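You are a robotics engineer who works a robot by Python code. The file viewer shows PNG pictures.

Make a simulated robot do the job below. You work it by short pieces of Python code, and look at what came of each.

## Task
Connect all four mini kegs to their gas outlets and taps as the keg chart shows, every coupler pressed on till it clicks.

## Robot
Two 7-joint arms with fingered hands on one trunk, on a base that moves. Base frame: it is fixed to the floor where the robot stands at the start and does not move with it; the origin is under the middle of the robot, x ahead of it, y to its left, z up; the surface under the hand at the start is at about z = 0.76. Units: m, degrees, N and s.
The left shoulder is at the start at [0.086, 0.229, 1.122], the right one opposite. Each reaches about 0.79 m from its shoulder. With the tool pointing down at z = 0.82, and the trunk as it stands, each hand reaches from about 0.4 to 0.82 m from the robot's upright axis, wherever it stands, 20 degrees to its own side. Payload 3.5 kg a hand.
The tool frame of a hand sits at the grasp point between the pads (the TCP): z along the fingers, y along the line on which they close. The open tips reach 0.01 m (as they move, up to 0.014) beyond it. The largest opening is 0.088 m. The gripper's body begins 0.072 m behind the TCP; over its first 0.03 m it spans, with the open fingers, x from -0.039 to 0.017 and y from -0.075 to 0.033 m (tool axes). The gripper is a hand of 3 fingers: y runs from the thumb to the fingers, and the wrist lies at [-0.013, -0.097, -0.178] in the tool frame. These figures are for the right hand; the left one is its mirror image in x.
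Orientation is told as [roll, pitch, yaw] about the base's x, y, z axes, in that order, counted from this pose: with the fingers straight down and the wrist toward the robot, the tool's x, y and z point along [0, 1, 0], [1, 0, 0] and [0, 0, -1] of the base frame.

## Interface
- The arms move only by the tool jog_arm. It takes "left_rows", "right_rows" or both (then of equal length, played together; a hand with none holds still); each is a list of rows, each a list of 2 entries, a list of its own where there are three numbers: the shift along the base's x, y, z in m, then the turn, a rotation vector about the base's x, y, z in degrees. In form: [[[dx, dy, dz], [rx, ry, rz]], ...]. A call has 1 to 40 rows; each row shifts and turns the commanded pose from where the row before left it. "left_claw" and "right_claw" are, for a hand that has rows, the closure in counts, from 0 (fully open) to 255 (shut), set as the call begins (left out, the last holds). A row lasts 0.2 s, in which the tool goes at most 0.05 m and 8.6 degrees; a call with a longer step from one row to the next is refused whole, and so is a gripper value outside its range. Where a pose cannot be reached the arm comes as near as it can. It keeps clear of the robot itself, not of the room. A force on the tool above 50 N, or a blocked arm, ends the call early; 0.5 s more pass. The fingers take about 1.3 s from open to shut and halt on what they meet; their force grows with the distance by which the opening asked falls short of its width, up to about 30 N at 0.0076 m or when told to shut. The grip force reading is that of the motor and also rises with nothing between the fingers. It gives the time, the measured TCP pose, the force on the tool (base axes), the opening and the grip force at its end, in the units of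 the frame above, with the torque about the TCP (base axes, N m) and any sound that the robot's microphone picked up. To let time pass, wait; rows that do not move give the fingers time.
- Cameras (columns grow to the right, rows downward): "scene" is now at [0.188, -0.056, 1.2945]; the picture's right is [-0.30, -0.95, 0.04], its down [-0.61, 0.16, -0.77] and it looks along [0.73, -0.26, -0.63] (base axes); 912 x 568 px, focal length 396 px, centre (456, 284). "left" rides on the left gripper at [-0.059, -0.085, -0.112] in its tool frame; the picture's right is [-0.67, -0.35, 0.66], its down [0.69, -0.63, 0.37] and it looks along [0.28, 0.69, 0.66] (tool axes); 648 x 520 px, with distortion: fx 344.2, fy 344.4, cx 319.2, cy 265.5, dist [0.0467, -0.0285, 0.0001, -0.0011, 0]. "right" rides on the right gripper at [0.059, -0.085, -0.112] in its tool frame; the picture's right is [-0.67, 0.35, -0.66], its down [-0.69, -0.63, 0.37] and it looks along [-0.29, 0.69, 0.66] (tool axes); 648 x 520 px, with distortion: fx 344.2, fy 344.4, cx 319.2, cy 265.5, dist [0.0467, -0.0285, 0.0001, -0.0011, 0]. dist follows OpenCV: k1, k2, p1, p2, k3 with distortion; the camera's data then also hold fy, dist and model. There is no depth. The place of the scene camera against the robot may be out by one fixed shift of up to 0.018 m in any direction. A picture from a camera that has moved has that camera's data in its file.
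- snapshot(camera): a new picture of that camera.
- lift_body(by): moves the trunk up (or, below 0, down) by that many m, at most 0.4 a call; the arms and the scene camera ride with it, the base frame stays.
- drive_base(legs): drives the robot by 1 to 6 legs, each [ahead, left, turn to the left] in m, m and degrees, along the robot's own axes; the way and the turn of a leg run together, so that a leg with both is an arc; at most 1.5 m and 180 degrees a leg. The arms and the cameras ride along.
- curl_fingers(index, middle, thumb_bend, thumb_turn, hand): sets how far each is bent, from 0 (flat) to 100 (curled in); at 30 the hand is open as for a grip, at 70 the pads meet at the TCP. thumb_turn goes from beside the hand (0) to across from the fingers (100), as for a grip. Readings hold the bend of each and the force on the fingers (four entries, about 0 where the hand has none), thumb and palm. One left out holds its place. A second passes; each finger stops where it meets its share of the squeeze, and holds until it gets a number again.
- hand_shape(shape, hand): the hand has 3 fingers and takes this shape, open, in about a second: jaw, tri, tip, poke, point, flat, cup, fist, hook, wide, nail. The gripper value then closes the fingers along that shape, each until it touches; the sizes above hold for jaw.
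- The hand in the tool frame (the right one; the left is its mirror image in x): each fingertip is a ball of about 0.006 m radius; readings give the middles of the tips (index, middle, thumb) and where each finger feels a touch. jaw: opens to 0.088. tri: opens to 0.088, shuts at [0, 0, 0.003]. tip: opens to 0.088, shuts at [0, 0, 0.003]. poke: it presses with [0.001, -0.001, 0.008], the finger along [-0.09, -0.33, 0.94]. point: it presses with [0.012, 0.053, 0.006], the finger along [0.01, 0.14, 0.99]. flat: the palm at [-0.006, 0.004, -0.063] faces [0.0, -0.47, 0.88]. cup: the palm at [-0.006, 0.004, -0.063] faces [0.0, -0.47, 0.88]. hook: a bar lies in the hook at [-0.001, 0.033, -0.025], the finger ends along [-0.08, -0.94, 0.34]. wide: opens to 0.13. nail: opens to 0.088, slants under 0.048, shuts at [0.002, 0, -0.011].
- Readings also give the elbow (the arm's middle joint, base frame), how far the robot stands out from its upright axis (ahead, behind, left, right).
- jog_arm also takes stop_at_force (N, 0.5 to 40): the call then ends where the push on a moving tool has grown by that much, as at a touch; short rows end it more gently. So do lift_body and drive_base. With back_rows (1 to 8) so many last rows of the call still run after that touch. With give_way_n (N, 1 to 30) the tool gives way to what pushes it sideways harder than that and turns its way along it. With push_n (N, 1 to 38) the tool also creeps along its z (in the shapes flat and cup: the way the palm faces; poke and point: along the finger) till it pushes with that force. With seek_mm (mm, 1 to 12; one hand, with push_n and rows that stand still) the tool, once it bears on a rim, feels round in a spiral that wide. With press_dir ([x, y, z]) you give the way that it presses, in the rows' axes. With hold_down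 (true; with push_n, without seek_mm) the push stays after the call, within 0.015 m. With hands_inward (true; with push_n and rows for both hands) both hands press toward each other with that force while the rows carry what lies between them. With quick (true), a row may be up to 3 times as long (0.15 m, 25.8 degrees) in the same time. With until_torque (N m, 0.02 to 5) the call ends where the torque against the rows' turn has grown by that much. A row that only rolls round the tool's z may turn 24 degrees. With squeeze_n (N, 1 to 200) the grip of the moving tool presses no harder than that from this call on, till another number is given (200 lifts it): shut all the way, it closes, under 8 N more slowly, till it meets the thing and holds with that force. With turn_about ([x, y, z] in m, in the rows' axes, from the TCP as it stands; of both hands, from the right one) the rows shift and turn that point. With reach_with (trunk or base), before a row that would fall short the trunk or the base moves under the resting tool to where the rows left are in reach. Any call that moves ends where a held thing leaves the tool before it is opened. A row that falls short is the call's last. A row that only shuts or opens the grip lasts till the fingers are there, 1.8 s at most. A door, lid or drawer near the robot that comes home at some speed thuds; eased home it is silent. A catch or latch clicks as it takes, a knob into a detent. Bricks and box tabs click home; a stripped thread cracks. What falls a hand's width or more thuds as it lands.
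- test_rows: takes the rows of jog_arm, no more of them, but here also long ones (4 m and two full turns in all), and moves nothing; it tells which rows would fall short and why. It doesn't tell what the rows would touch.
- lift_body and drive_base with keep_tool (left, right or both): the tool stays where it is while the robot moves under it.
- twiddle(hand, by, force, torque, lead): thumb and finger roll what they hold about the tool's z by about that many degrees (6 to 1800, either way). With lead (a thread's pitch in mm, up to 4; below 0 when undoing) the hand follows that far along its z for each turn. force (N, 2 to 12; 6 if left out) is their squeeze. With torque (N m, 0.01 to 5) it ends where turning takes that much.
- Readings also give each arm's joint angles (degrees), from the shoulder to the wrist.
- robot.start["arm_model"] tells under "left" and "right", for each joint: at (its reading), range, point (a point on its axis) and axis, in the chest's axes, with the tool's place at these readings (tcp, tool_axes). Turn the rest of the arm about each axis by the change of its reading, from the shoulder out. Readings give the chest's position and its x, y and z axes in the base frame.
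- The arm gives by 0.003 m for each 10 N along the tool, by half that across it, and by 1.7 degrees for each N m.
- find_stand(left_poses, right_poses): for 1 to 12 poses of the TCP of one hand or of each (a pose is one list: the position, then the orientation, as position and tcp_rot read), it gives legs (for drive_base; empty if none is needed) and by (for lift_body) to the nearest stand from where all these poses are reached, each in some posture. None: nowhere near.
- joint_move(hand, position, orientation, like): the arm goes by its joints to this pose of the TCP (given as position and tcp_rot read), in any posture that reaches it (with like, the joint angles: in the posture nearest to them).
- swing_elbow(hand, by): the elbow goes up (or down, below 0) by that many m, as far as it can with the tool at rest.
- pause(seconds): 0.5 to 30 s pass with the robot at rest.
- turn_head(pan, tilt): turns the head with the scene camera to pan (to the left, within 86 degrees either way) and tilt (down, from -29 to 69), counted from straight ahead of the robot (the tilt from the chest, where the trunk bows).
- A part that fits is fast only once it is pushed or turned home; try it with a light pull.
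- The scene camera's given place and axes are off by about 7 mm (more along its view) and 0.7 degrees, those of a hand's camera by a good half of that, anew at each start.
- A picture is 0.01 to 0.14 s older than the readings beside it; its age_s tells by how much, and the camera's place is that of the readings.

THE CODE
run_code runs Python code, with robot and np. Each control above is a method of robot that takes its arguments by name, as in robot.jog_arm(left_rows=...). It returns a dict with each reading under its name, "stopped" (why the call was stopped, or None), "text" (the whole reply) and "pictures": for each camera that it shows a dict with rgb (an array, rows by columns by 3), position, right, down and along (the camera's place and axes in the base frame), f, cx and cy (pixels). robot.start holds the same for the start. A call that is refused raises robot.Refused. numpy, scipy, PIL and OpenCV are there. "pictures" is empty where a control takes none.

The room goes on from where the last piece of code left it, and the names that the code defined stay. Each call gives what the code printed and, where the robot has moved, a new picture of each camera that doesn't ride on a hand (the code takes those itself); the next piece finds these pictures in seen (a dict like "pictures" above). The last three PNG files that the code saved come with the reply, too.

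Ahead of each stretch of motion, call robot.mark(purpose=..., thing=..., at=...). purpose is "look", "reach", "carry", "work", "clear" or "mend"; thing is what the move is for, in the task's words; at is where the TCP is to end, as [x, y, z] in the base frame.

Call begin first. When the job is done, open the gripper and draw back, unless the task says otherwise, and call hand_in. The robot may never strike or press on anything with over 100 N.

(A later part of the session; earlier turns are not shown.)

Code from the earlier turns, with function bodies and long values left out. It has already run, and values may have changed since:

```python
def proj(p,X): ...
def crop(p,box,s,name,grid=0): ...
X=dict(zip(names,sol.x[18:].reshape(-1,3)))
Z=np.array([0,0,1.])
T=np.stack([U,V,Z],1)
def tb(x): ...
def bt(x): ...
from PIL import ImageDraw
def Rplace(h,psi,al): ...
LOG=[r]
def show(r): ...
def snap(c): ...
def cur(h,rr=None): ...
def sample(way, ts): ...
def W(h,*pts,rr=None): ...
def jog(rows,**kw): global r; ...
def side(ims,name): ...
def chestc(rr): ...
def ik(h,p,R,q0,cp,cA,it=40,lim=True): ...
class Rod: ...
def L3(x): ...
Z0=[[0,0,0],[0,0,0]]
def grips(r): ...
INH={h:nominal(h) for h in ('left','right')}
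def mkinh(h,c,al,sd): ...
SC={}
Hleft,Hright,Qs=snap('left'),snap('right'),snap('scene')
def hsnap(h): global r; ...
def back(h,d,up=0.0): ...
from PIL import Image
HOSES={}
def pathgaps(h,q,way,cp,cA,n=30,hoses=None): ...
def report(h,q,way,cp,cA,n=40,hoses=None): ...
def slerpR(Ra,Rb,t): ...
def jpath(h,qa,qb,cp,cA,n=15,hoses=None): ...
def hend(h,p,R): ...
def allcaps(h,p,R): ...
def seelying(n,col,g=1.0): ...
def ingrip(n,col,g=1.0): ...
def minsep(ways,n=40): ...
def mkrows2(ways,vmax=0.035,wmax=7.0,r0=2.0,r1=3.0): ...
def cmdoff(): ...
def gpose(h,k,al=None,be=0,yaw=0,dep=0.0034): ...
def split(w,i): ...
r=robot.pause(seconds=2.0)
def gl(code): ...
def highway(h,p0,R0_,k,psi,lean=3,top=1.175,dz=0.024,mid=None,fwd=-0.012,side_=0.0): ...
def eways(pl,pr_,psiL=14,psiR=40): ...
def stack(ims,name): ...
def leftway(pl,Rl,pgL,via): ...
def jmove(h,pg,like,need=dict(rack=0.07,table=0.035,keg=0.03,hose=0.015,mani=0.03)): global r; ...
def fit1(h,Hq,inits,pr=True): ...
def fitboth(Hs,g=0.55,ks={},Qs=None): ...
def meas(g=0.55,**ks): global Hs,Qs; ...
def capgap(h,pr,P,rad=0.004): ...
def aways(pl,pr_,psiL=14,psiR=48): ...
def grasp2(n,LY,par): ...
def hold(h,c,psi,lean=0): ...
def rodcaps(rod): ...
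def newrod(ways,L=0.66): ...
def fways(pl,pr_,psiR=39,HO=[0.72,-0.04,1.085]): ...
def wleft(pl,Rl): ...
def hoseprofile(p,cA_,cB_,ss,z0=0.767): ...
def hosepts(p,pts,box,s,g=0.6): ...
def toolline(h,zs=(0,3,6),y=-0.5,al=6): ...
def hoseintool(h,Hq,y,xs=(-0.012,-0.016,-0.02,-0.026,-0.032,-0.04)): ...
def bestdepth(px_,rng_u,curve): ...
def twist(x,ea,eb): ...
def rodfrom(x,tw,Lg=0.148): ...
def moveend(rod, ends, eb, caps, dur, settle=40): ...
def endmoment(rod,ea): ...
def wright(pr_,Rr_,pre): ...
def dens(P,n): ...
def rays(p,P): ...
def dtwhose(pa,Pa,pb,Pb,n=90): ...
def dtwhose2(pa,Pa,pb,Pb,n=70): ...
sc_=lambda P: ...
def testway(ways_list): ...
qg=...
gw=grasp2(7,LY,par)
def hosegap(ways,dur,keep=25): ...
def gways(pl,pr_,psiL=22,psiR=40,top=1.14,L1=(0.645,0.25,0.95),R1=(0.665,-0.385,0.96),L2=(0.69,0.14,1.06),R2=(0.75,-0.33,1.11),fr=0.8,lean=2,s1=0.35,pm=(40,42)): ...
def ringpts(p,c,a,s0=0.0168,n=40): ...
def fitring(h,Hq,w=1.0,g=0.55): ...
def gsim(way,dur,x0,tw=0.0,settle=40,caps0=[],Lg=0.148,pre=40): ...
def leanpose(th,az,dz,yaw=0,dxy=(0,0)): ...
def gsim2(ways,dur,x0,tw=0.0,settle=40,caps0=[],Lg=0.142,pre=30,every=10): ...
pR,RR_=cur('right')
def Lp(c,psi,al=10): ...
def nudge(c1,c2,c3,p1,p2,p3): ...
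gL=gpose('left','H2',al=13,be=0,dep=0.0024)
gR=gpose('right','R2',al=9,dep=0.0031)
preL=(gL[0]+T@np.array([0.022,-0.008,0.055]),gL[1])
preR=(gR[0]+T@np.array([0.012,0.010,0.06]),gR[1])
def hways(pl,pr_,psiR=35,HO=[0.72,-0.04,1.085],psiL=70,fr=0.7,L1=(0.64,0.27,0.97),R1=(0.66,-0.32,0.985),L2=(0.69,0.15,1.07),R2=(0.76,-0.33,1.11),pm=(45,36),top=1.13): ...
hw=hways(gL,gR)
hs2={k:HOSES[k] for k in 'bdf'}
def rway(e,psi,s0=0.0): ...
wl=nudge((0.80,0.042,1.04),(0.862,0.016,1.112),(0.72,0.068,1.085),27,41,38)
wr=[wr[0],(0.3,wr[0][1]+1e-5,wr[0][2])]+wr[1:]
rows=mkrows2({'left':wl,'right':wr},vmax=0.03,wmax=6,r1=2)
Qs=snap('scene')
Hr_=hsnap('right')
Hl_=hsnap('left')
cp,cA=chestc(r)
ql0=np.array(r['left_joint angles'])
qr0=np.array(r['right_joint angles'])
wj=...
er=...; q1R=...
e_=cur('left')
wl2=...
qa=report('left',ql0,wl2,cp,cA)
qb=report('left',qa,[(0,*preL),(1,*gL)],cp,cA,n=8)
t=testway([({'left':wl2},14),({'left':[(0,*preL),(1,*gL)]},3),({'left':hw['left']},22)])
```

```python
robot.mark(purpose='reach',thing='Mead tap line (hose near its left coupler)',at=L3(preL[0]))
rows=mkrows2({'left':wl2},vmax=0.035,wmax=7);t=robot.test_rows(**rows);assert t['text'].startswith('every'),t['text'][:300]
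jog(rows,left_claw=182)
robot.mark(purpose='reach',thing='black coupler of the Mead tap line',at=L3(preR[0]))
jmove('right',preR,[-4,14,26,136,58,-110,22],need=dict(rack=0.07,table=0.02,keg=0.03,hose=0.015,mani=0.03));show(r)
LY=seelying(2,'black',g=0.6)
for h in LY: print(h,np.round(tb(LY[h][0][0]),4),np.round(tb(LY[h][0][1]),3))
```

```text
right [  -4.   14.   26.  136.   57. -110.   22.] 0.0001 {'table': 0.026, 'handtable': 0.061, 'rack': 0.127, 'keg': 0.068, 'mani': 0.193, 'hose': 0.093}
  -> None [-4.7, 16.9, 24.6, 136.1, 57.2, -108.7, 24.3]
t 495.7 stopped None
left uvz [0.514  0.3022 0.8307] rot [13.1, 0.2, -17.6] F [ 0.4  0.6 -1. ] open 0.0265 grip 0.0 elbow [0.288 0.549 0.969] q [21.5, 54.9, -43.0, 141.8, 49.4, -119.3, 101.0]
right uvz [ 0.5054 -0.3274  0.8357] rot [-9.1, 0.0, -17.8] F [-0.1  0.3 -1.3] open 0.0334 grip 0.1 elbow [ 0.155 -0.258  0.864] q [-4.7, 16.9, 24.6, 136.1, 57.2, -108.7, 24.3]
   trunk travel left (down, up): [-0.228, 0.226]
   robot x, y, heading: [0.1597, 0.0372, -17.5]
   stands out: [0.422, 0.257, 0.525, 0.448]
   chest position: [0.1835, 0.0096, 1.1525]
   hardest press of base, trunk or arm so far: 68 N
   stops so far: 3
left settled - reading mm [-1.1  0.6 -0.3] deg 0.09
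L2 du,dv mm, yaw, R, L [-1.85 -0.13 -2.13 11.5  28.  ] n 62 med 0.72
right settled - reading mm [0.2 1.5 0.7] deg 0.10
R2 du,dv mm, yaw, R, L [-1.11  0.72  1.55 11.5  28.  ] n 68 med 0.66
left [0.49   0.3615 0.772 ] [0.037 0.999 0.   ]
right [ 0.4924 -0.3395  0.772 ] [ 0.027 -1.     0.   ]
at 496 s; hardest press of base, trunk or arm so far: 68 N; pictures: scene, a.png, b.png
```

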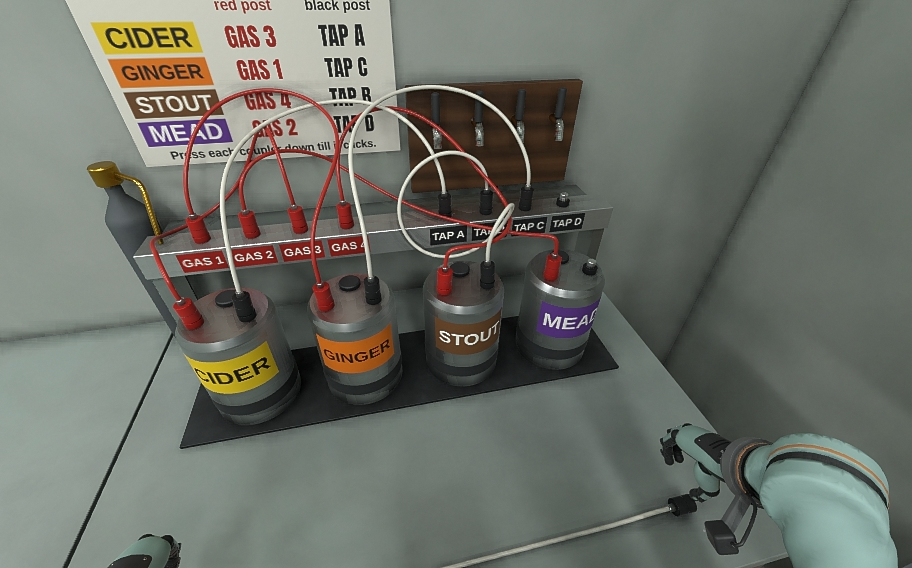

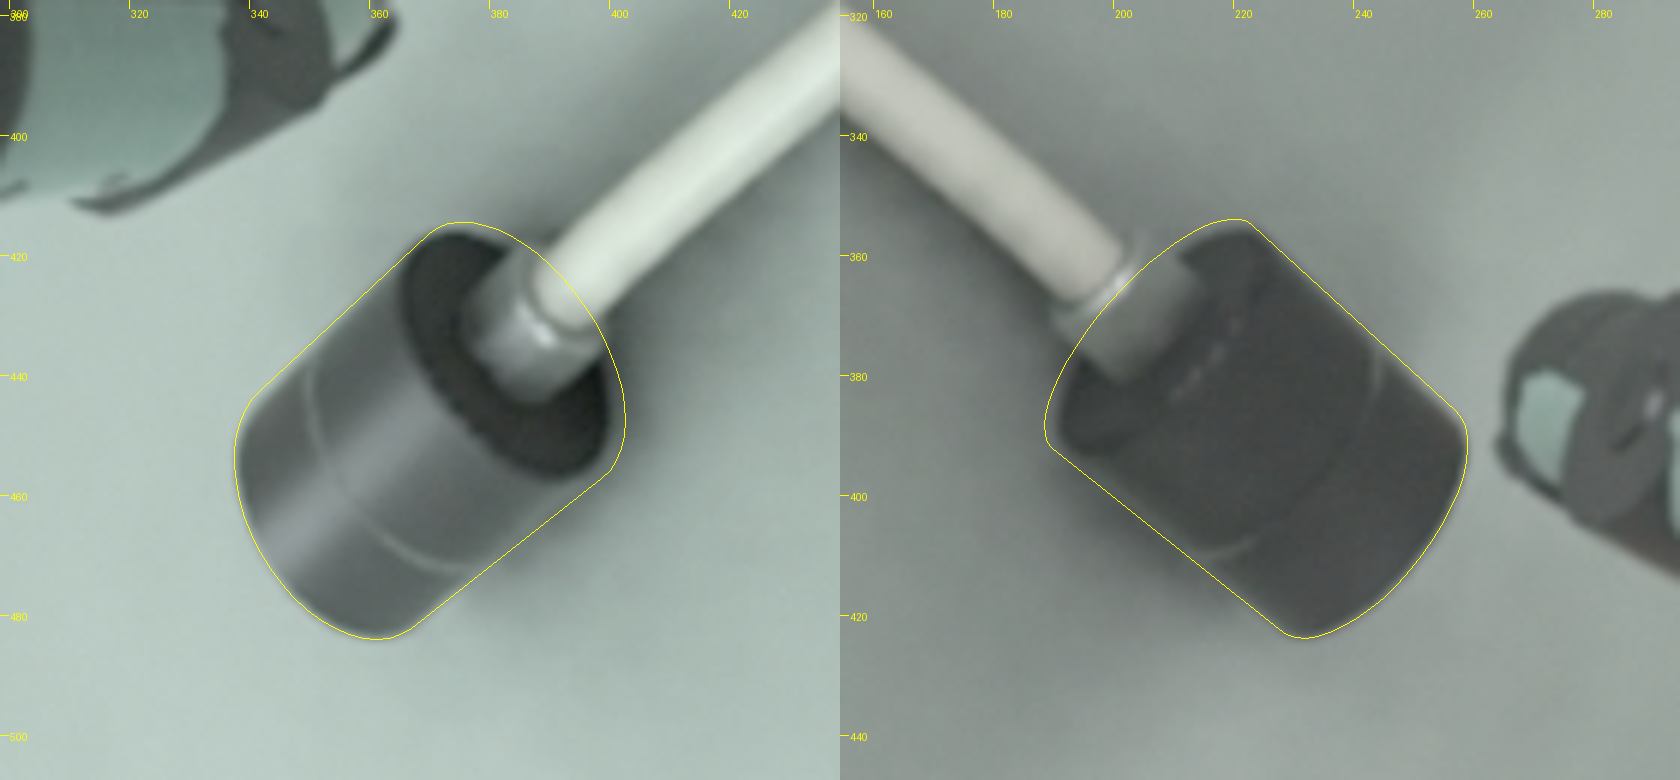

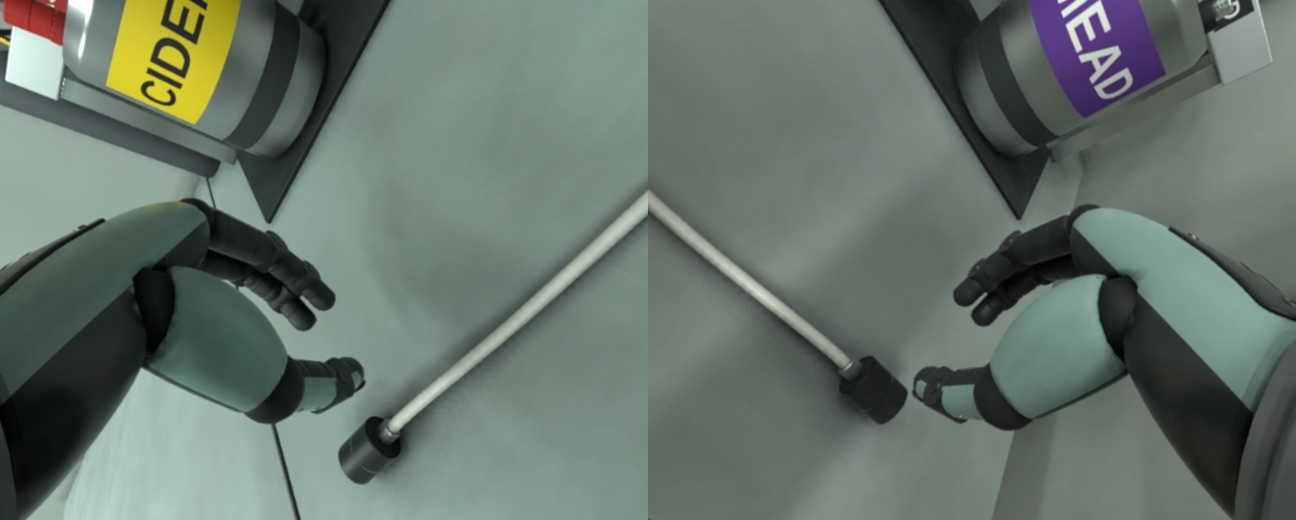

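```python
cL=LY['left'][0][0];cRr=LY['right'][0][0]
print(np.round(hoseprofile(Hleft,cL,cRr,[0.03,0.04,0.049,0.06,0.08,0.12,0.2]),4))
for x in LOG:
    if 373<x['t']<394: print(x['t'],np.round(tb(x['left_position']),4),x['left_tcp_rot'],x['left_opening'],x['left_finger_force'],np.round(tb(x['left_ft_force']),1),x['left_fingertips'])
d_=(cRr-cL);d_/=np.linalg.norm(d_);X['H2']=(cL+0.049*d_)*[1,1,0]+0.7706*Z;print(tb(X['H2']))
gL=gpose('left','H2',al=13,dep=0.0024-0.0005);print(tb(gL[0]))
gw=grasp2(2,LY,{'right':dict(al=9,be=0,dep=0.0031)})
gR=gw['right'][-1][1:]
gw={'left':W('left',(0.55,gL[0]+T@np.array([0.003,-0.003,0.026]),gL[1]),(1,*gL)),'right':W('right',(0.55,gR[0]+T@np.array([0.002,0.003,0.028]),gR[1]),(1,*gR))}
cp,cA=chestc(r);qg={h:report(h,np.array(r[h+'_joint angles']),gw[h],cp,cA,n=8) for h in gw}
INH['left']=mkinh('left',[1,-4.3,4.2],7,0);INH['right']=mkinh('right',[-2.8,-0.8,3.3],9,0)
hw=hways(gL,gR)
for h in hw: report(h,qg[h],hw[h],cp,cA)
t=testway([(gw,4),(hw,32)])
```

```text
Traceback (most recent call last):
  File "code341", line 2, in <module>
    print(np.round(hoseprofile(Hleft,cL,cRr,[0.03,0.04,0.049,0.06,0.08,0.12,0.2]),4))
                   ~~~~~~~~~~~^^^^^^^^^^^^^^^^^^^^^^^^^^^^^^^^^^^^^^^^^^^^^^^^^^^
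  File "code246", line 6, in hoseprofile
    i0=np.argmax(gaussian_filter1d(I,8));a=np.argmax(G[max(i0-40,0):i0])+max(i0-40,0);b=np.argmin(G[i0:i0+40])+i0
                                           ~~~~~~~~~^^^^^^^^^^^^^^^^^^^^
ValueError: attempt to get argmax of an empty sequence
at 496 s; hardest press of base, trunk or arm so far: 68 N; pictures: none, as the robot has not moved
```

```python
for s_ in [0.03,0.04,0.049,0.06,0.08,0.12]:
    try: print(np.round(hoseprofile(Hleft,cL,cRr,[s_]),4))
    except ValueError: print(s_,'failed')
for x in LOG:
    if 373<x['t']<394: print(x['t'],np.round(tb(x['left_position']),4),x['left_tcp_rot'],x['left_opening'],x['left_finger_force'],np.round(tb(x['left_ft_force']),1),x['left_fingertips'])
d_=(cRr-cL);d_/=np.linalg.norm(d_);X['H2']=(cL+0.049*d_)*[1,1,0]+0.7706*Z;print(tb(X['H2']))
gL=gpose('left','H2',al=13,dep=0.0024-0.0005);print(tb(gL[0]))
gw=grasp2(2,LY,{'right':dict(al=9,be=0,dep=0.0031)})
gR=gw['right'][-1][1:]
gw={'left':W('left',(0.55,gL[0]+T@np.array([0.003,-0.003,0.026]),gL[1]),(1,*gL)),'right':W('right',(0.55,gR[0]+T@np.array([0.002,0.003,0.028]),gR[1]),(1,*gR))}
cp,cA=chestc(r);qg={h:report(h,np.array(r[h+'_joint angles']),gw[h],cp,cA,n=8) for h in gw}
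INH['left']=mkinh('left',[1,-4.3,4.2],7,0);INH['right']=mkinh('right',[-2.8,-0.8,3.3],9,0)
hw=hways(gL,gR)
for h in hw: report(h,qg[h],hw[h],cp,cA)
t=testway([(gw,4),(hw,32)])
im=crop(Hleft,(330,280,560,490),5,'/tmp/t.jpg',20);d=ImageDraw.Draw(im)
for s_,z_ in ((0.03,0.7718),(0.049,0.7706),(0.08,0.768),(0.12,0.765)):
    x_,y_=(proj(Hleft,(cL+s_*d_)*[1,1,0]+z_*Z)[0]-[330,280]+.5)*5;d.ellipse([x_-4,y_-4,x_+4,y_+4],fill='red')
im.save('a.png')
```

```text
[[0.03   0.7718 0.0152]]
[[0.04   0.7708 0.0148]]
[[0.049  0.7699 0.0158]]
[[0.06   0.7685 0.0154]]
[[0.08   0.7653 0.015 ]]
[[0.12   0.7628 0.0152]]
374.3 [0.6373 0.3424 0.7717] [13.1, 0.1, -17.9] 0.0245 0.0 [-0.5  0.2  0.2] [[-0.0054, 0.0179, 0.0038], [0.0095, 0.0181, 0.0031], [-0.0001, -0.019, 0.0015]]
376.6 [0.6368 0.3405 0.7717] [13.1, 0.1, -17.9] 0.0 9.3 [-0.3 -0.7  1. ] [[-0.0036, 0.0025, 0.0036], [0.0091, 0.0031, 0.0036], [0.0015, -0.0119, 0.004]]
378.9 [0.6368 0.3405 0.7717] [13.1, 0.1, -17.8] 0.0 9.5 [ 0.3  0.2 -0.6] [[-0.0036, 0.0025, 0.0036], [0.0091, 0.0031, 0.0036], [0.0015, -0.0119, 0.004]]
380.6 [0.6368 0.3406 0.7717] [13.1, 0.1, -17.9] 0.0 10.3 [ 0.  -0.7  0.5] [[-0.0036, 0.0025, 0.0036], [0.0091, 0.0031, 0.0036], [0.0015, -0.0119, 0.004]]
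382.6 [0.6368 0.3406 0.7717] [13.1, 0.1, -17.9] 0.0 9.7 [0.  0.3 0.1] [[-0.0036, 0.0025, 0.0036], [0.009, 0.0024, 0.0036], [0.0015, -0.0119, 0.004]]
384.2 [0.6368 0.3406 0.7717] [13.1, 0.1, -17.9] 0.0 10.1 [-0.1 -0.3  0.5] [[-0.0036, 0.0025, 0.0036], [0.009, 0.0024, 0.0036], [0.0015, -0.0119, 0.004]]
386.2 [0.6369 0.3407 0.7717] [13.1, 0.1, -17.9] 0.0 10.3 [-0.1  0.8  1. ] [[-0.0036, 0.0025, 0.0036], [0.009, 0.0024, 0.0036], [0.0015, -0.0119, 0.004]]
393.3 [ 0.7246 -0.0333  1.0855] [-82.0, 2.9, 2.3] 0.0 10.1 [-0.2  0.5 -1.1] [[-0.0033, 0.004, 0.0038], [0.0092, 0.0016, 0.0028], [0.0015, -0.0119, 0.004]]
[0.49012598 0.31246321 0.7706    ]
[0.49012598 0.30959988 0.77188893]
left end q [  16.   56.  -51.  137.   32. -106.   99.] err 0.000 limit margin [ 82.  78.  96.   2. 115.  45.  71.] {'table': '0.122@1.00', 'handtable': '-0.002@1.00', 'rack': '1.000@0.00', 'keg': '0.194@0.00', 'mani': '0.352@0.00', 'hose': '0.272@0.00'}
right end q [-11.  13.  23. 129.  49. -90.  10.] err 0.000 limit margin [ 55.  36. 122.   8. 107.  55. 148.] {'table': '0.118@1.00', 'handtable': '0.001@1.00', 'rack': '0.113@1.00', 'keg': '0.202@0.00', 'mani': '0.359@0.00', 'hose': '0.279@0.00'}
left end q [ 53.  13. -35. 105.  18. -61. 139.] err 0.000 limit margin [ 81.  36.  96.   1. 123.  58.  26.] {'table': '0.045@0.62', 'handtable': '-0.002@0.00', 'rack': '1.000@0.00', 'keg': '0.084@0.44', 'mani': '0.168@1.00', 'hose': '0.059@0.74'}
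right end q [ 61.  20.  34.  57.  39. -41.  59.] err 0.000 limit margin [ 55.  36. 105.  13.  92.  61.  87.] {'table': '0.035@0.46', 'handtable': '0.001@0.00', 'rack': '0.090@0.23', 'keg': '0.061@1.00', 'mani': '0.032@1.00', 'hose': '0.061@1.00'}
every row is in reach
at 496 s; hardest press of base, trunk or arm so far: 68 N; pictures: scene, a.png
```

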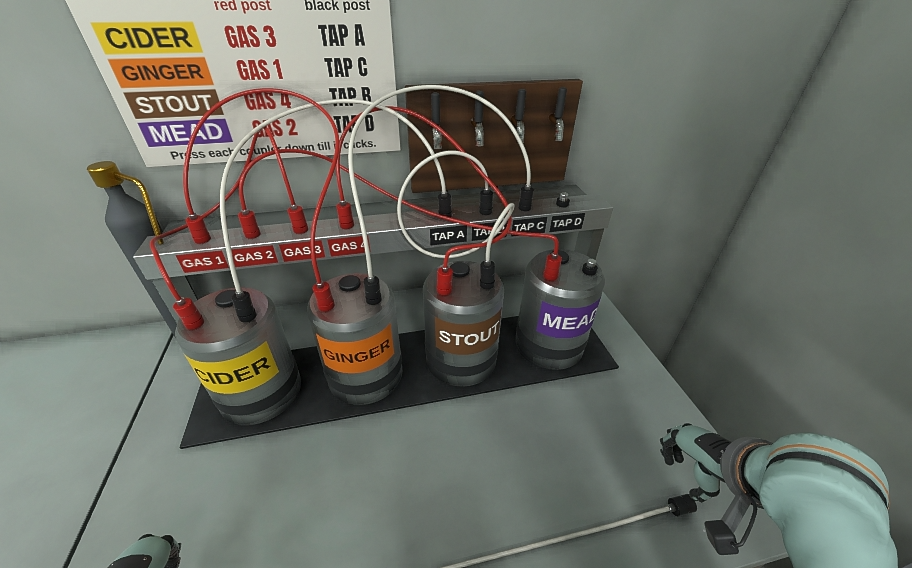

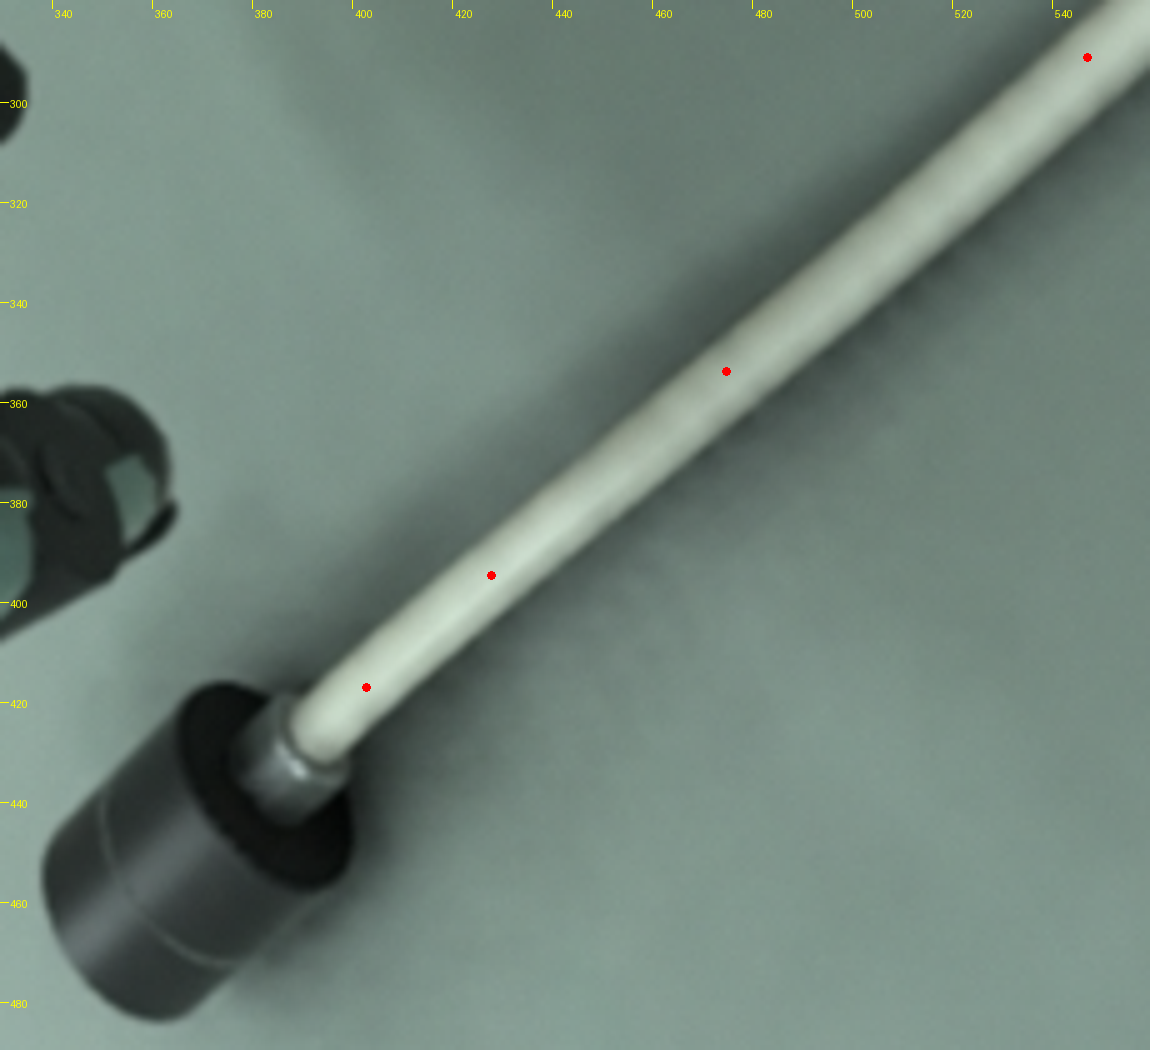

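```python
gL=(gL[0]-0.0003*Z,gL[1]);gw['left']=W('left',(0.55,gL[0]+T@np.array([0.003,-0.003,0.026]),gL[1]),(1,*gL))
robot.mark(purpose='reach',thing='Mead tap line: hose (left) and black coupler (right)',at=L3(gR[0]))
rows=mkrows2(gw,vmax=0.014,wmax=4,r1=4);print(len(rows['left_rows']))
jog(rows,left_claw=185,right_claw=158);show(r);grips(r);rj=r;o=cmdoff()
print('right coupler by jog reading',np.round(cur('right')[1].T@(cRr-cur('right')[0])*1000,1),'left hose',np.round(cur('left')[1].T@(X['H2']-cur('left')[0])*1000,1))
ingrip(2,'black',g=0.6)
print(hoseintool('left',Hleft,0.0))
```

```text
8
t 498.1 stopped None
left uvz [0.4895 0.3091 0.7709] rot [13.0, 0.1, -17.6] F [0.4 0.1 2.8] open 0.026 grip 0.0 elbow [0.26  0.555 0.966] q [16.9, 56.9, -52.2, 136.7, 32.4, -105.6, 100.2]
right uvz [ 0.4927 -0.3382  0.7735] rot [-8.8, 0.1, -16.6] F [ 0.5 -0.8 -0.2] open 0.0334 grip 0.0 elbow [ 0.119 -0.241  0.865] q [-10.9, 13.3, 23.6, 128.3, 49.9, -90.6, 9.6]
   left joints allow a turn about the tool's z of: [320.0, -90.0]
   right joints allow a turn about the tool's z of: [40.0, -270.0]
   trunk travel left (down, up): [-0.228, 0.226]
   robot x, y, heading: [0.1597, 0.0372, -17.5]
   stands out: [0.403, 0.257, 0.531, 0.458]
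   chest position: [0.183, 0.0097, 1.1525]
   hardest press of base, trunk or arm so far: 68 N
   stops so far: 3
left open 0.026 ff [2.5, 0.0, 0.1, 0.0, 0.0, 0.0] tips [[-0.005, 0.0184, 0.0029], [0.0087, 0.0177, 0.003], [-0.0002, -0.0185, 0.0018]] touch [[-0.0079, 0.0198, 0.0097], None, None]
right open 0.0334 ff [0.0, 0.0, 0.0, 0.0, 0.0, 0.0] tips [[0.0045, 0.0228, 0.0034], [-0.0087, 0.0218, 0.0029], [-0.0004, -0.0223, 0.002]] touch None
left aim - actual mm [ 1.1 -0.5  0. ]
right aim - actual mm [-0.3  0.6 -0.7]
right coupler by jog reading [-1.1 -0.3  1.7] left hose [3.3 0.6 1.1]
left settled - reading mm [ 0.7 -1.2  2. ] deg 0.19
left coupler in tool by pose [52.  -0.1 13. ] F [0.4 0.1 2.8]
right settled - reading mm [-1.   3.6  0.7] deg 0.21
right coupler in tool by pose [-4.5  0.7  2.9] F [ 0.5 -0.8 -0.2]
[[-12.    1.    9.2]
 [-16.    0.6   9.2]
 [-20.    0.    9.2]
 [-26.   -0.5   9. ]
 [-32.   -1.6   8.4]
 [-40.   -2.7   8.2]]
at 498 s; hardest press of base, trunk or arm so far: 68 N; pictures: scene, a.png
```

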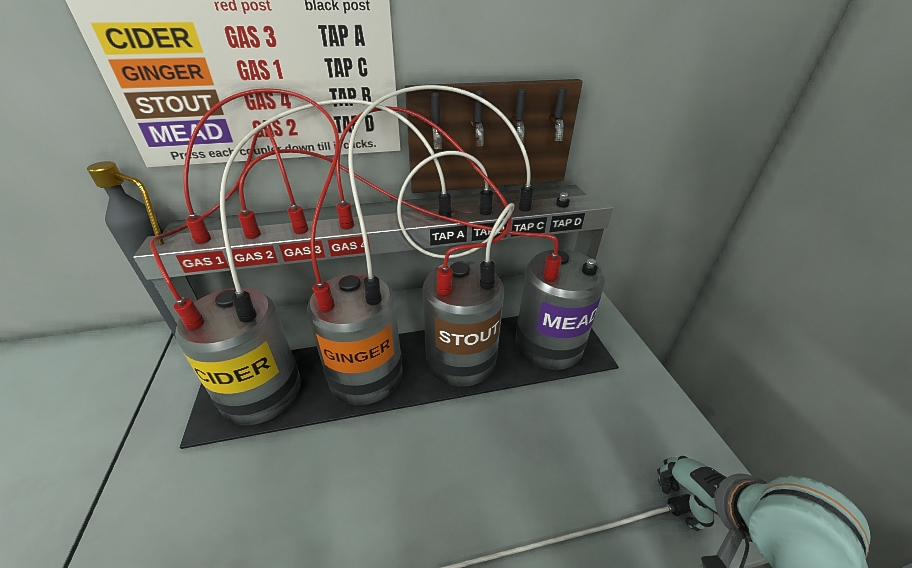

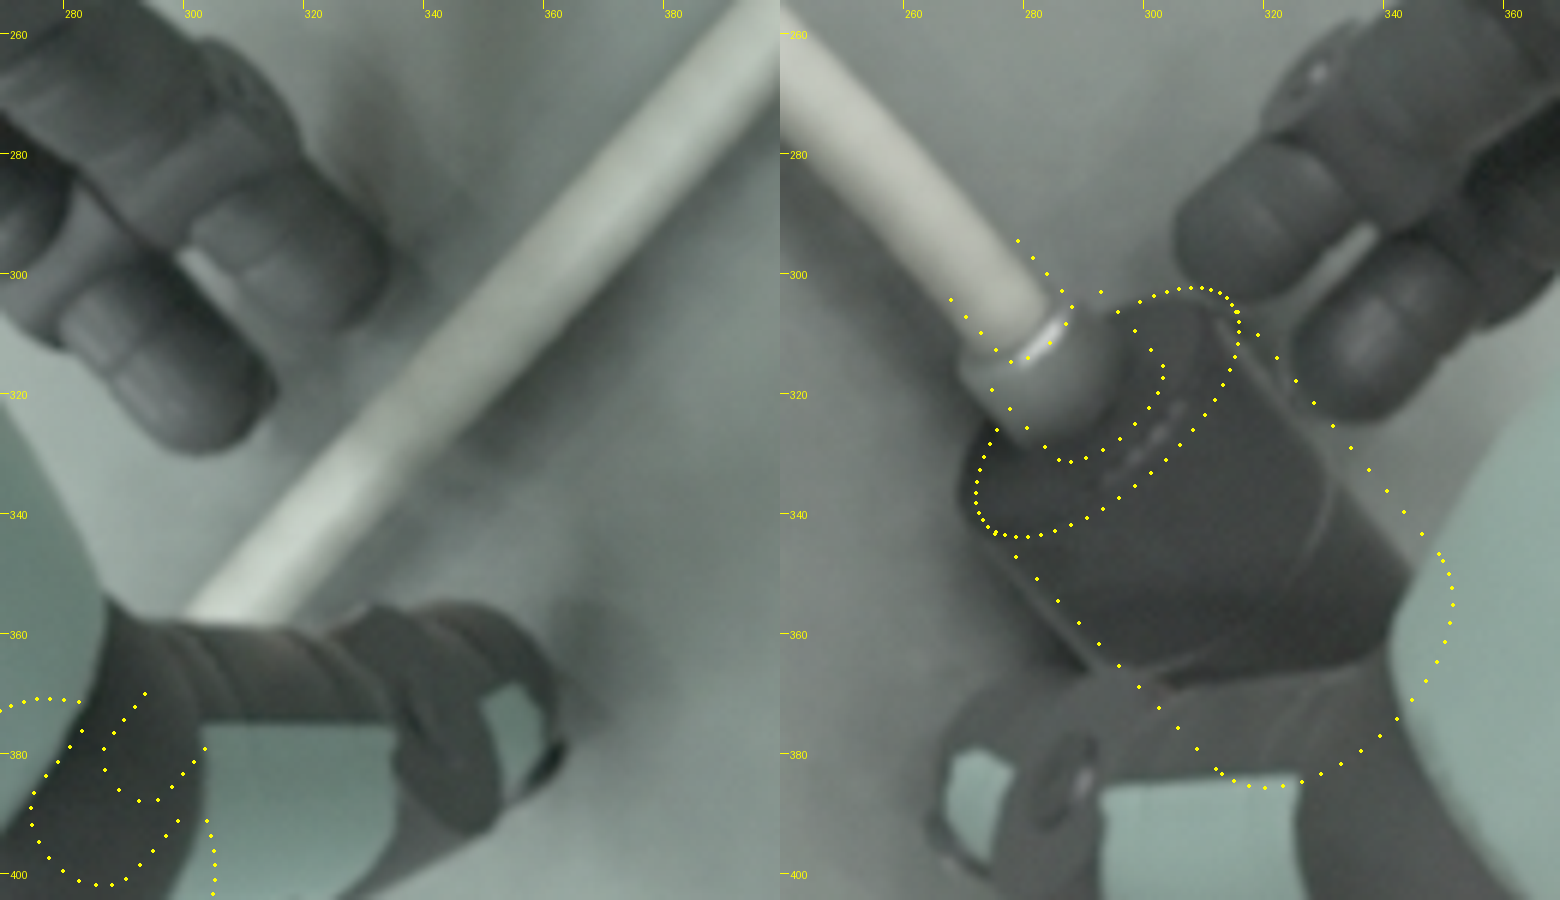

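```python
jog({'left_rows':[[[0,0,0.0008],[0,0,0]]]+[Z0]*6},left_claw=255,squeeze_n=10);print(tb(r['left_ft_force']),r['left_finger_force'])
jog({'right_rows':[[[0,0,-0.0003],[0,0,0]]]+[Z0]*6},right_claw=255,squeeze_n=20);grips(r);print(tb(r['left_ft_force']),tb(r['right_ft_force']),r['left_finger_force'],r['right_finger_force'],tb(r['left_position']))
Hl_=hsnap('left');Hr_=hsnap('right');INH['right']=mkinh('right',[-3,-0.7,3.3],9,1)
(c_,a_),im=fitring('right',Hr_);INH['right']=(c_,a_);SC['right']=1.0
side([crop((255*(Hl_['rgb']/255.)**0.6).astype(np.uint8),(270,255,400,385),7,'/tmp/t.jpg',10),im],'a.png')
print(hoseintool('left',Hl_,-0.0043))
```

```text
[0.32837044 0.94454902 1.        ] 10.4
left open 0.0 ff [1.0, 0.0, 0.1, 0.0, 0.0, 0.1] tips [[-0.0053, 0.0037, 0.0046], [0.0094, 0.0021, 0.0038], [-0.0001, -0.011, 0.0037]] touch [[-0.0104, 0.0064, 0.0099], None, None]
right open 0.017 ff [12.1, 5.6, 0.0, 0.0, 17.8, 0.0] tips [[0.0042, 0.013, 0.0031], [-0.0094, 0.0149, 0.0024], [0.0003, -0.0161, 0.0017]] touch [[0.004, 0.0103, 0.0029], [-0.0099, 0.0101, 0.0039], [0.0002, -0.0128, 0.0021]]
[-0.03040331  0.09526615  0.7       ] [-0.43781497  0.38512082 -0.4       ] 9.7 20.5 [0.48922322 0.30896603 0.7711    ]
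left settled - reading mm [ 0.6 -1.2  1.9] deg 0.19
right settled - reading mm [1.1 0.6 0.5] deg 0.17
   right -128.5 [-2.5 -0.9  1.1  8.7 -0.4] [113.8  16.    0.7]
   right -128.5 [-2.5 -0.8  1.1  8.8 -0.4] [113.8  16.    0.7]
   right -128.5 [-2.5 -0.8  1.1  8.7 -0.4] [113.8  16.    0.7]
   right -128.5 [-2.6 -0.8  1.1  8.7 -0.3] [113.9  15.9   0.7]
   right -128.4 [-2.6 -0.8  1.1  8.5 -0.3] [113.6  16.1   0.6]
[[-12.    2.7   9.4]
 [-16.    1.6   8.8]
 [-20.    0.9   9. ]
 [-26.   -1.1   8.2]
 [-32.   -2.6   8.4]
 [-40.   -4.6   8.4]]
at 503 s; hardest press of base, trunk or arm so far: 68 N; pictures: scene, a.png
```

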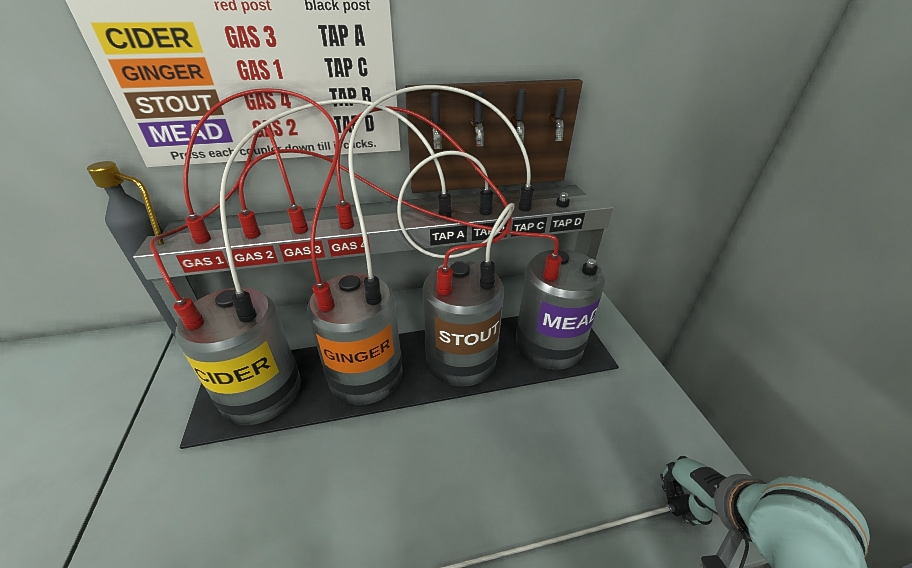

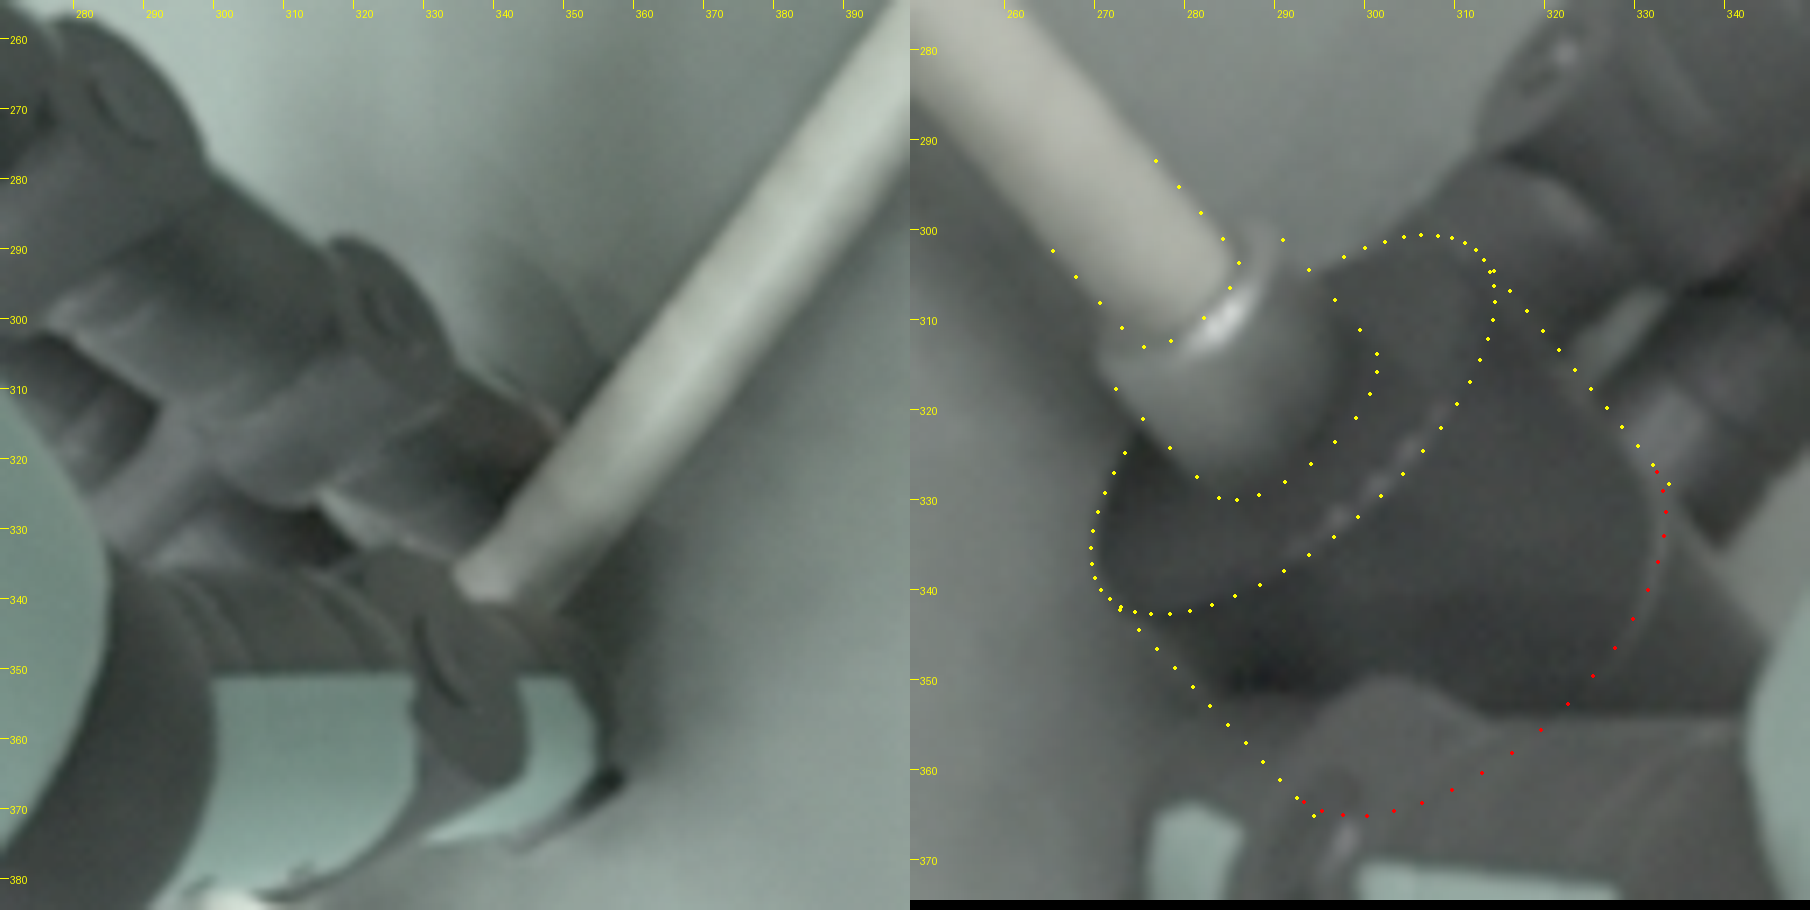

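```python
INH['right']=mkinh('right',[-2.6,-0.8,1.8],8.7,0)
HOSES['g']=dens(np.array([(0.802,0.046,1.003),(0.815,0.055,1.08),(0.88,0.06,1.16),(0.96,0.02,1.2),(1.0,-0.07,1.21),(0.99,-0.17,1.18),(0.96,-0.23,1.12),(0.943,-0.243,1.057)]),61)
capsH=[(HOSES[k][i],HOSES[k][i+3],0.004) for k in 'dfb' for i in range(0,len(HOSES[k])-3,3)]+[(np.array([0.802,v_,0.96]),np.array([0.802,v_,0.995]),0.0115) for v_ in (-0.064,-0.134,-0.244,0.046,0.116)]
def hsim(ways,dur,Lg=0.148,soft=0.0,L=0.61,settle=40,every=15,caps0=[],tw=0):
    n=int(dur/0.02);ts=np.linspace(0,1,n);ts=0.45*ts+0.55*(1-np.cos(np.pi*ts))/2;S_={h:sample(w,ts) for h,w in ways.items()};S_={h:(P,Rs.as_matrix()) for h,(P,Rs) in S_.items()}
    e={h:hend(h,S_[h][0][0],S_[h][1][0]) for h in ways};rod=Rod(e['left'][0],e['right'][0],Lg=Lg,L=L);rod.x[:,2]-=0.004*np.sin(np.linspace(0,np.pi,31));o=[]
    for j,i in enumerate(list(range(n))+[n-1]*settle):
        e={h:hend(h,S_[h][0][i],S_[h][1][i]) for h in ways}
        if soft:
            t_=rod.x[3]-rod.x[0];t_/=np.linalg.norm(t_);a=e['left'][1]*(1-soft)+soft*t_;a/=np.linalg.norm(a);y=e['left'][2]-a*(a@e['left'][2]);e['left']=(e['left'][0],a,y/np.linalg.norm(y))
        rod.step(e['left'],e['right'],[c for h in S_ for c in allcaps(h,S_[h][0][i],S_[h][1][i])]+caps0)
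        if j==0: rod.tw0-=tw
        if j%every==every-1: o.append(rod.x.copy())
    return o
xf0=[x for x in LOG if x['t']==386.2][0];fw=fways(cur('left',xf0),cur('right',xf0))
for soft in (0,0.5):
    o=hsim(fw,5.6,soft=soft);print('f',soft,np.round([x[15,2] for x in o[::2]],2),np.round(o[-1][15],2))
hw=hways(cur('left'),cur('right'));rows=mkrows2(hw,vmax=0.032,wmax=6.5);n=len(rows['left_rows'])
for soft in (0,0.5):
    o=hsim(hw,n*0.2,soft=soft,caps0=capsH);print('h',n,soft,np.round([x[15,2] for x in o[::2]],2),np.round([x[15,0] for x in o[::2]],2),np.round(o[-1][15],2))
```

```text
f 0 [0.76 0.79 0.88 0.99 1.18 1.27 1.27 1.26 1.28 1.31 1.32] [ 0.88 -0.07  1.32]
f 0.5 [0.76 0.79 0.87 0.96 1.15 1.26 1.24 1.23 1.23 1.25 1.25] [0.94 0.01 1.25]
h 28 0 [0.76 0.79 0.86 0.97 1.09 1.21 1.26 1.27 1.28 1.29 1.29] [0.49 0.51 0.57 0.65 0.7  0.74 0.81 0.87 0.87 0.85 0.84] [ 0.84 -0.18  1.29]
h 28 0.5 [0.76 0.78 0.85 0.95 1.08 1.21 1.26 1.24 1.26 1.27 1.27] [0.49 0.51 0.57 0.65 0.71 0.76 0.83 0.91 0.91 0.91 0.91] [ 0.91 -0.14  1.27]
at 503 s; hardest press of base, trunk or arm so far: 68 N; pictures: none, as the robot has not moved
```

```python
cp,cA=chestc(r)
for kw in (dict(),dict(fr=0.8,L1=(0.63,0.255,0.975),R1=(0.65,-0.315,0.995),pm=(42,34))):
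    hw=hways(cur('left'),cur('right'),**kw);rows=mkrows2(hw,vmax=0.032,wmax=6.5);n=len(rows['left_rows'])
    for h in hw: report(h,np.array(r[h+'_joint angles']),hw[h],cp,cA)
    minsep(hw);t=testway([(hw,36)])
    S_={h:sample(w,np.linspace(0,1,21)) for h,w in hw.items()};print('span',np.round([np.linalg.norm(hend('left',S_['left'][0][i],S_['left'][1][i].as_matrix())[0]-hend('right',S_['right'][0][i],S_['right'][1][i].as_matrix())[0]) for i in range(0,14)],3))
    for Lg,soft,tw in ((0.138,0.5,0),(0.13,0.5,0),(0.148,0.85,0),(0.14,0.5,1),(0.14,0.5,-1)):
        o=hsim(hw,n*0.2,Lg=Lg,soft=soft,caps0=capsH,tw=tw);print('  ',n,Lg,soft,tw,np.round([x[15,2] for x in o[4::2]],2),np.round([x[15,0] for x in o[4::2]],2),np.round(o[-1][15],2))
```

```text
left end q [ 64.  14. -32. 106.  34. -79. 142.] err 0.000 limit margin [ 83.  37.  95.   2. 120.  57.  20.] {'table': '0.063@0.59', 'handtable': '-0.001@0.00', 'rack': '1.000@0.00', 'keg': '0.084@0.44', 'mani': '0.182@0.85', 'hose': '0.057@0.74'}
right end q [ 61.  20.  34.  56.  39. -40.  59.] err 0.000 limit margin [ 55.  36. 105.  13.  92.  61.  88.] {'table': '0.034@0.46', 'handtable': '-0.000@0.00', 'rack': '0.089@0.23', 'keg': '0.059@1.00', 'mani': '0.031@1.00', 'hose': '0.049@1.00'}
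hand-hand gap 0.249 TCP span start 0.644 max 0.644
every row is in reach
span [0.657 0.652 0.646 0.639 0.632 0.626 0.617 0.605 0.589 0.569 0.544 0.518
 0.491 0.463]
   28 0.138 0.5 0 [0.85 0.94 1.05 1.18 1.22 1.17 1.14 1.15 1.15] [0.57 0.65 0.72 0.8  0.89 0.96 0.99 0.99 0.99] [ 0.99 -0.09  1.15]
   28 0.13 0.5 0 [0.84 0.93 1.02 1.14 1.14 1.13 1.12 1.11 1.11] [0.57 0.64 0.71 0.83 0.93 0.98 0.99 0.99 0.99] [ 0.99 -0.09  1.11]
   28 0.148 0.85 0 [0.84 0.93 1.03 1.14 1.14 1.14 1.11 1.1  1.1 ] [0.57 0.65 0.72 0.84 0.94 0.98 0.99 1.   1.  ] [ 1.   -0.09  1.1 ]
   28 0.14 0.5 1 [0.85 0.94 1.05 1.19 1.21 1.17 1.15 1.16 1.16] [0.57 0.65 0.72 0.8  0.9  0.96 0.99 0.99 0.99] [ 0.99 -0.1   1.16]
   28 0.14 0.5 -1 [0.85 0.94 1.06 1.2  1.25 1.22 1.24 1.24 1.24] [0.57 0.65 0.71 0.78 0.84 0.93 0.93 0.94 0.94] [ 0.94 -0.12  1.24]
left end q [ 63.  13. -31. 106.  34. -79. 141.] err 0.000 limit margin [ 80.  36.  95.   1. 122.  57.  21.] {'table': '0.054@0.59', 'handtable': '-0.001@0.00', 'rack': '1.000@0.00', 'keg': '0.092@0.46', 'mani': '0.182@0.85', 'hose': '0.058@0.74'}
right end q [ 61.  20.  34.  56.  39. -40.  58.] err 0.000 limit margin [ 55.  30. 104.  13.  92.  62.  87.] {'table': '0.029@0.46', 'handtable': '-0.000@0.00', 'rack': '0.085@0.23', 'keg': '0.059@1.00', 'mani': '0.031@1.00', 'hose': '0.049@1.00'}
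hand-hand gap 0.249 TCP span start 0.644 max 0.644
every row is in reach
span [0.657 0.652 0.646 0.637 0.627 0.615 0.601 0.585 0.569 0.552 0.533 0.513
 0.49  0.465]
   29 0.138 0.5 0 [0.84 0.94 1.06 1.17 1.22 1.18 1.16 1.15 1.15] [0.56 0.63 0.71 0.79 0.86 0.95 0.98 0.99 0.99] [ 0.99 -0.09  1.15]
   29 0.13 0.5 0 [0.84 0.92 1.02 1.12 1.15 1.13 1.12 1.11 1.11] [0.56 0.63 0.71 0.82 0.91 0.97 0.99 0.99 0.99] [ 0.99 -0.09  1.11]
   29 0.148 0.85 0 [0.84 0.93 1.03 1.13 1.15 1.15 1.12 1.1  1.1 ] [0.56 0.63 0.71 0.82 0.92 0.97 0.99 1.   1.  ] [ 1.   -0.09  1.1 ]
   29 0.14 0.5 1 [0.84 0.94 1.06 1.17 1.22 1.17 1.16 1.15 1.16] [0.56 0.64 0.71 0.79 0.87 0.96 0.98 0.99 0.99] [ 0.99 -0.1   1.16]
   29 0.14 0.5 -1 [0.84 0.94 1.06 1.18 1.25 1.23 1.23 1.24 1.25] [0.56 0.63 0.7  0.77 0.82 0.92 0.93 0.94 0.94] [ 0.94 -0.12  1.24]
at 503 s; hardest press of base, trunk or arm so far: 68 N; pictures: scene
```

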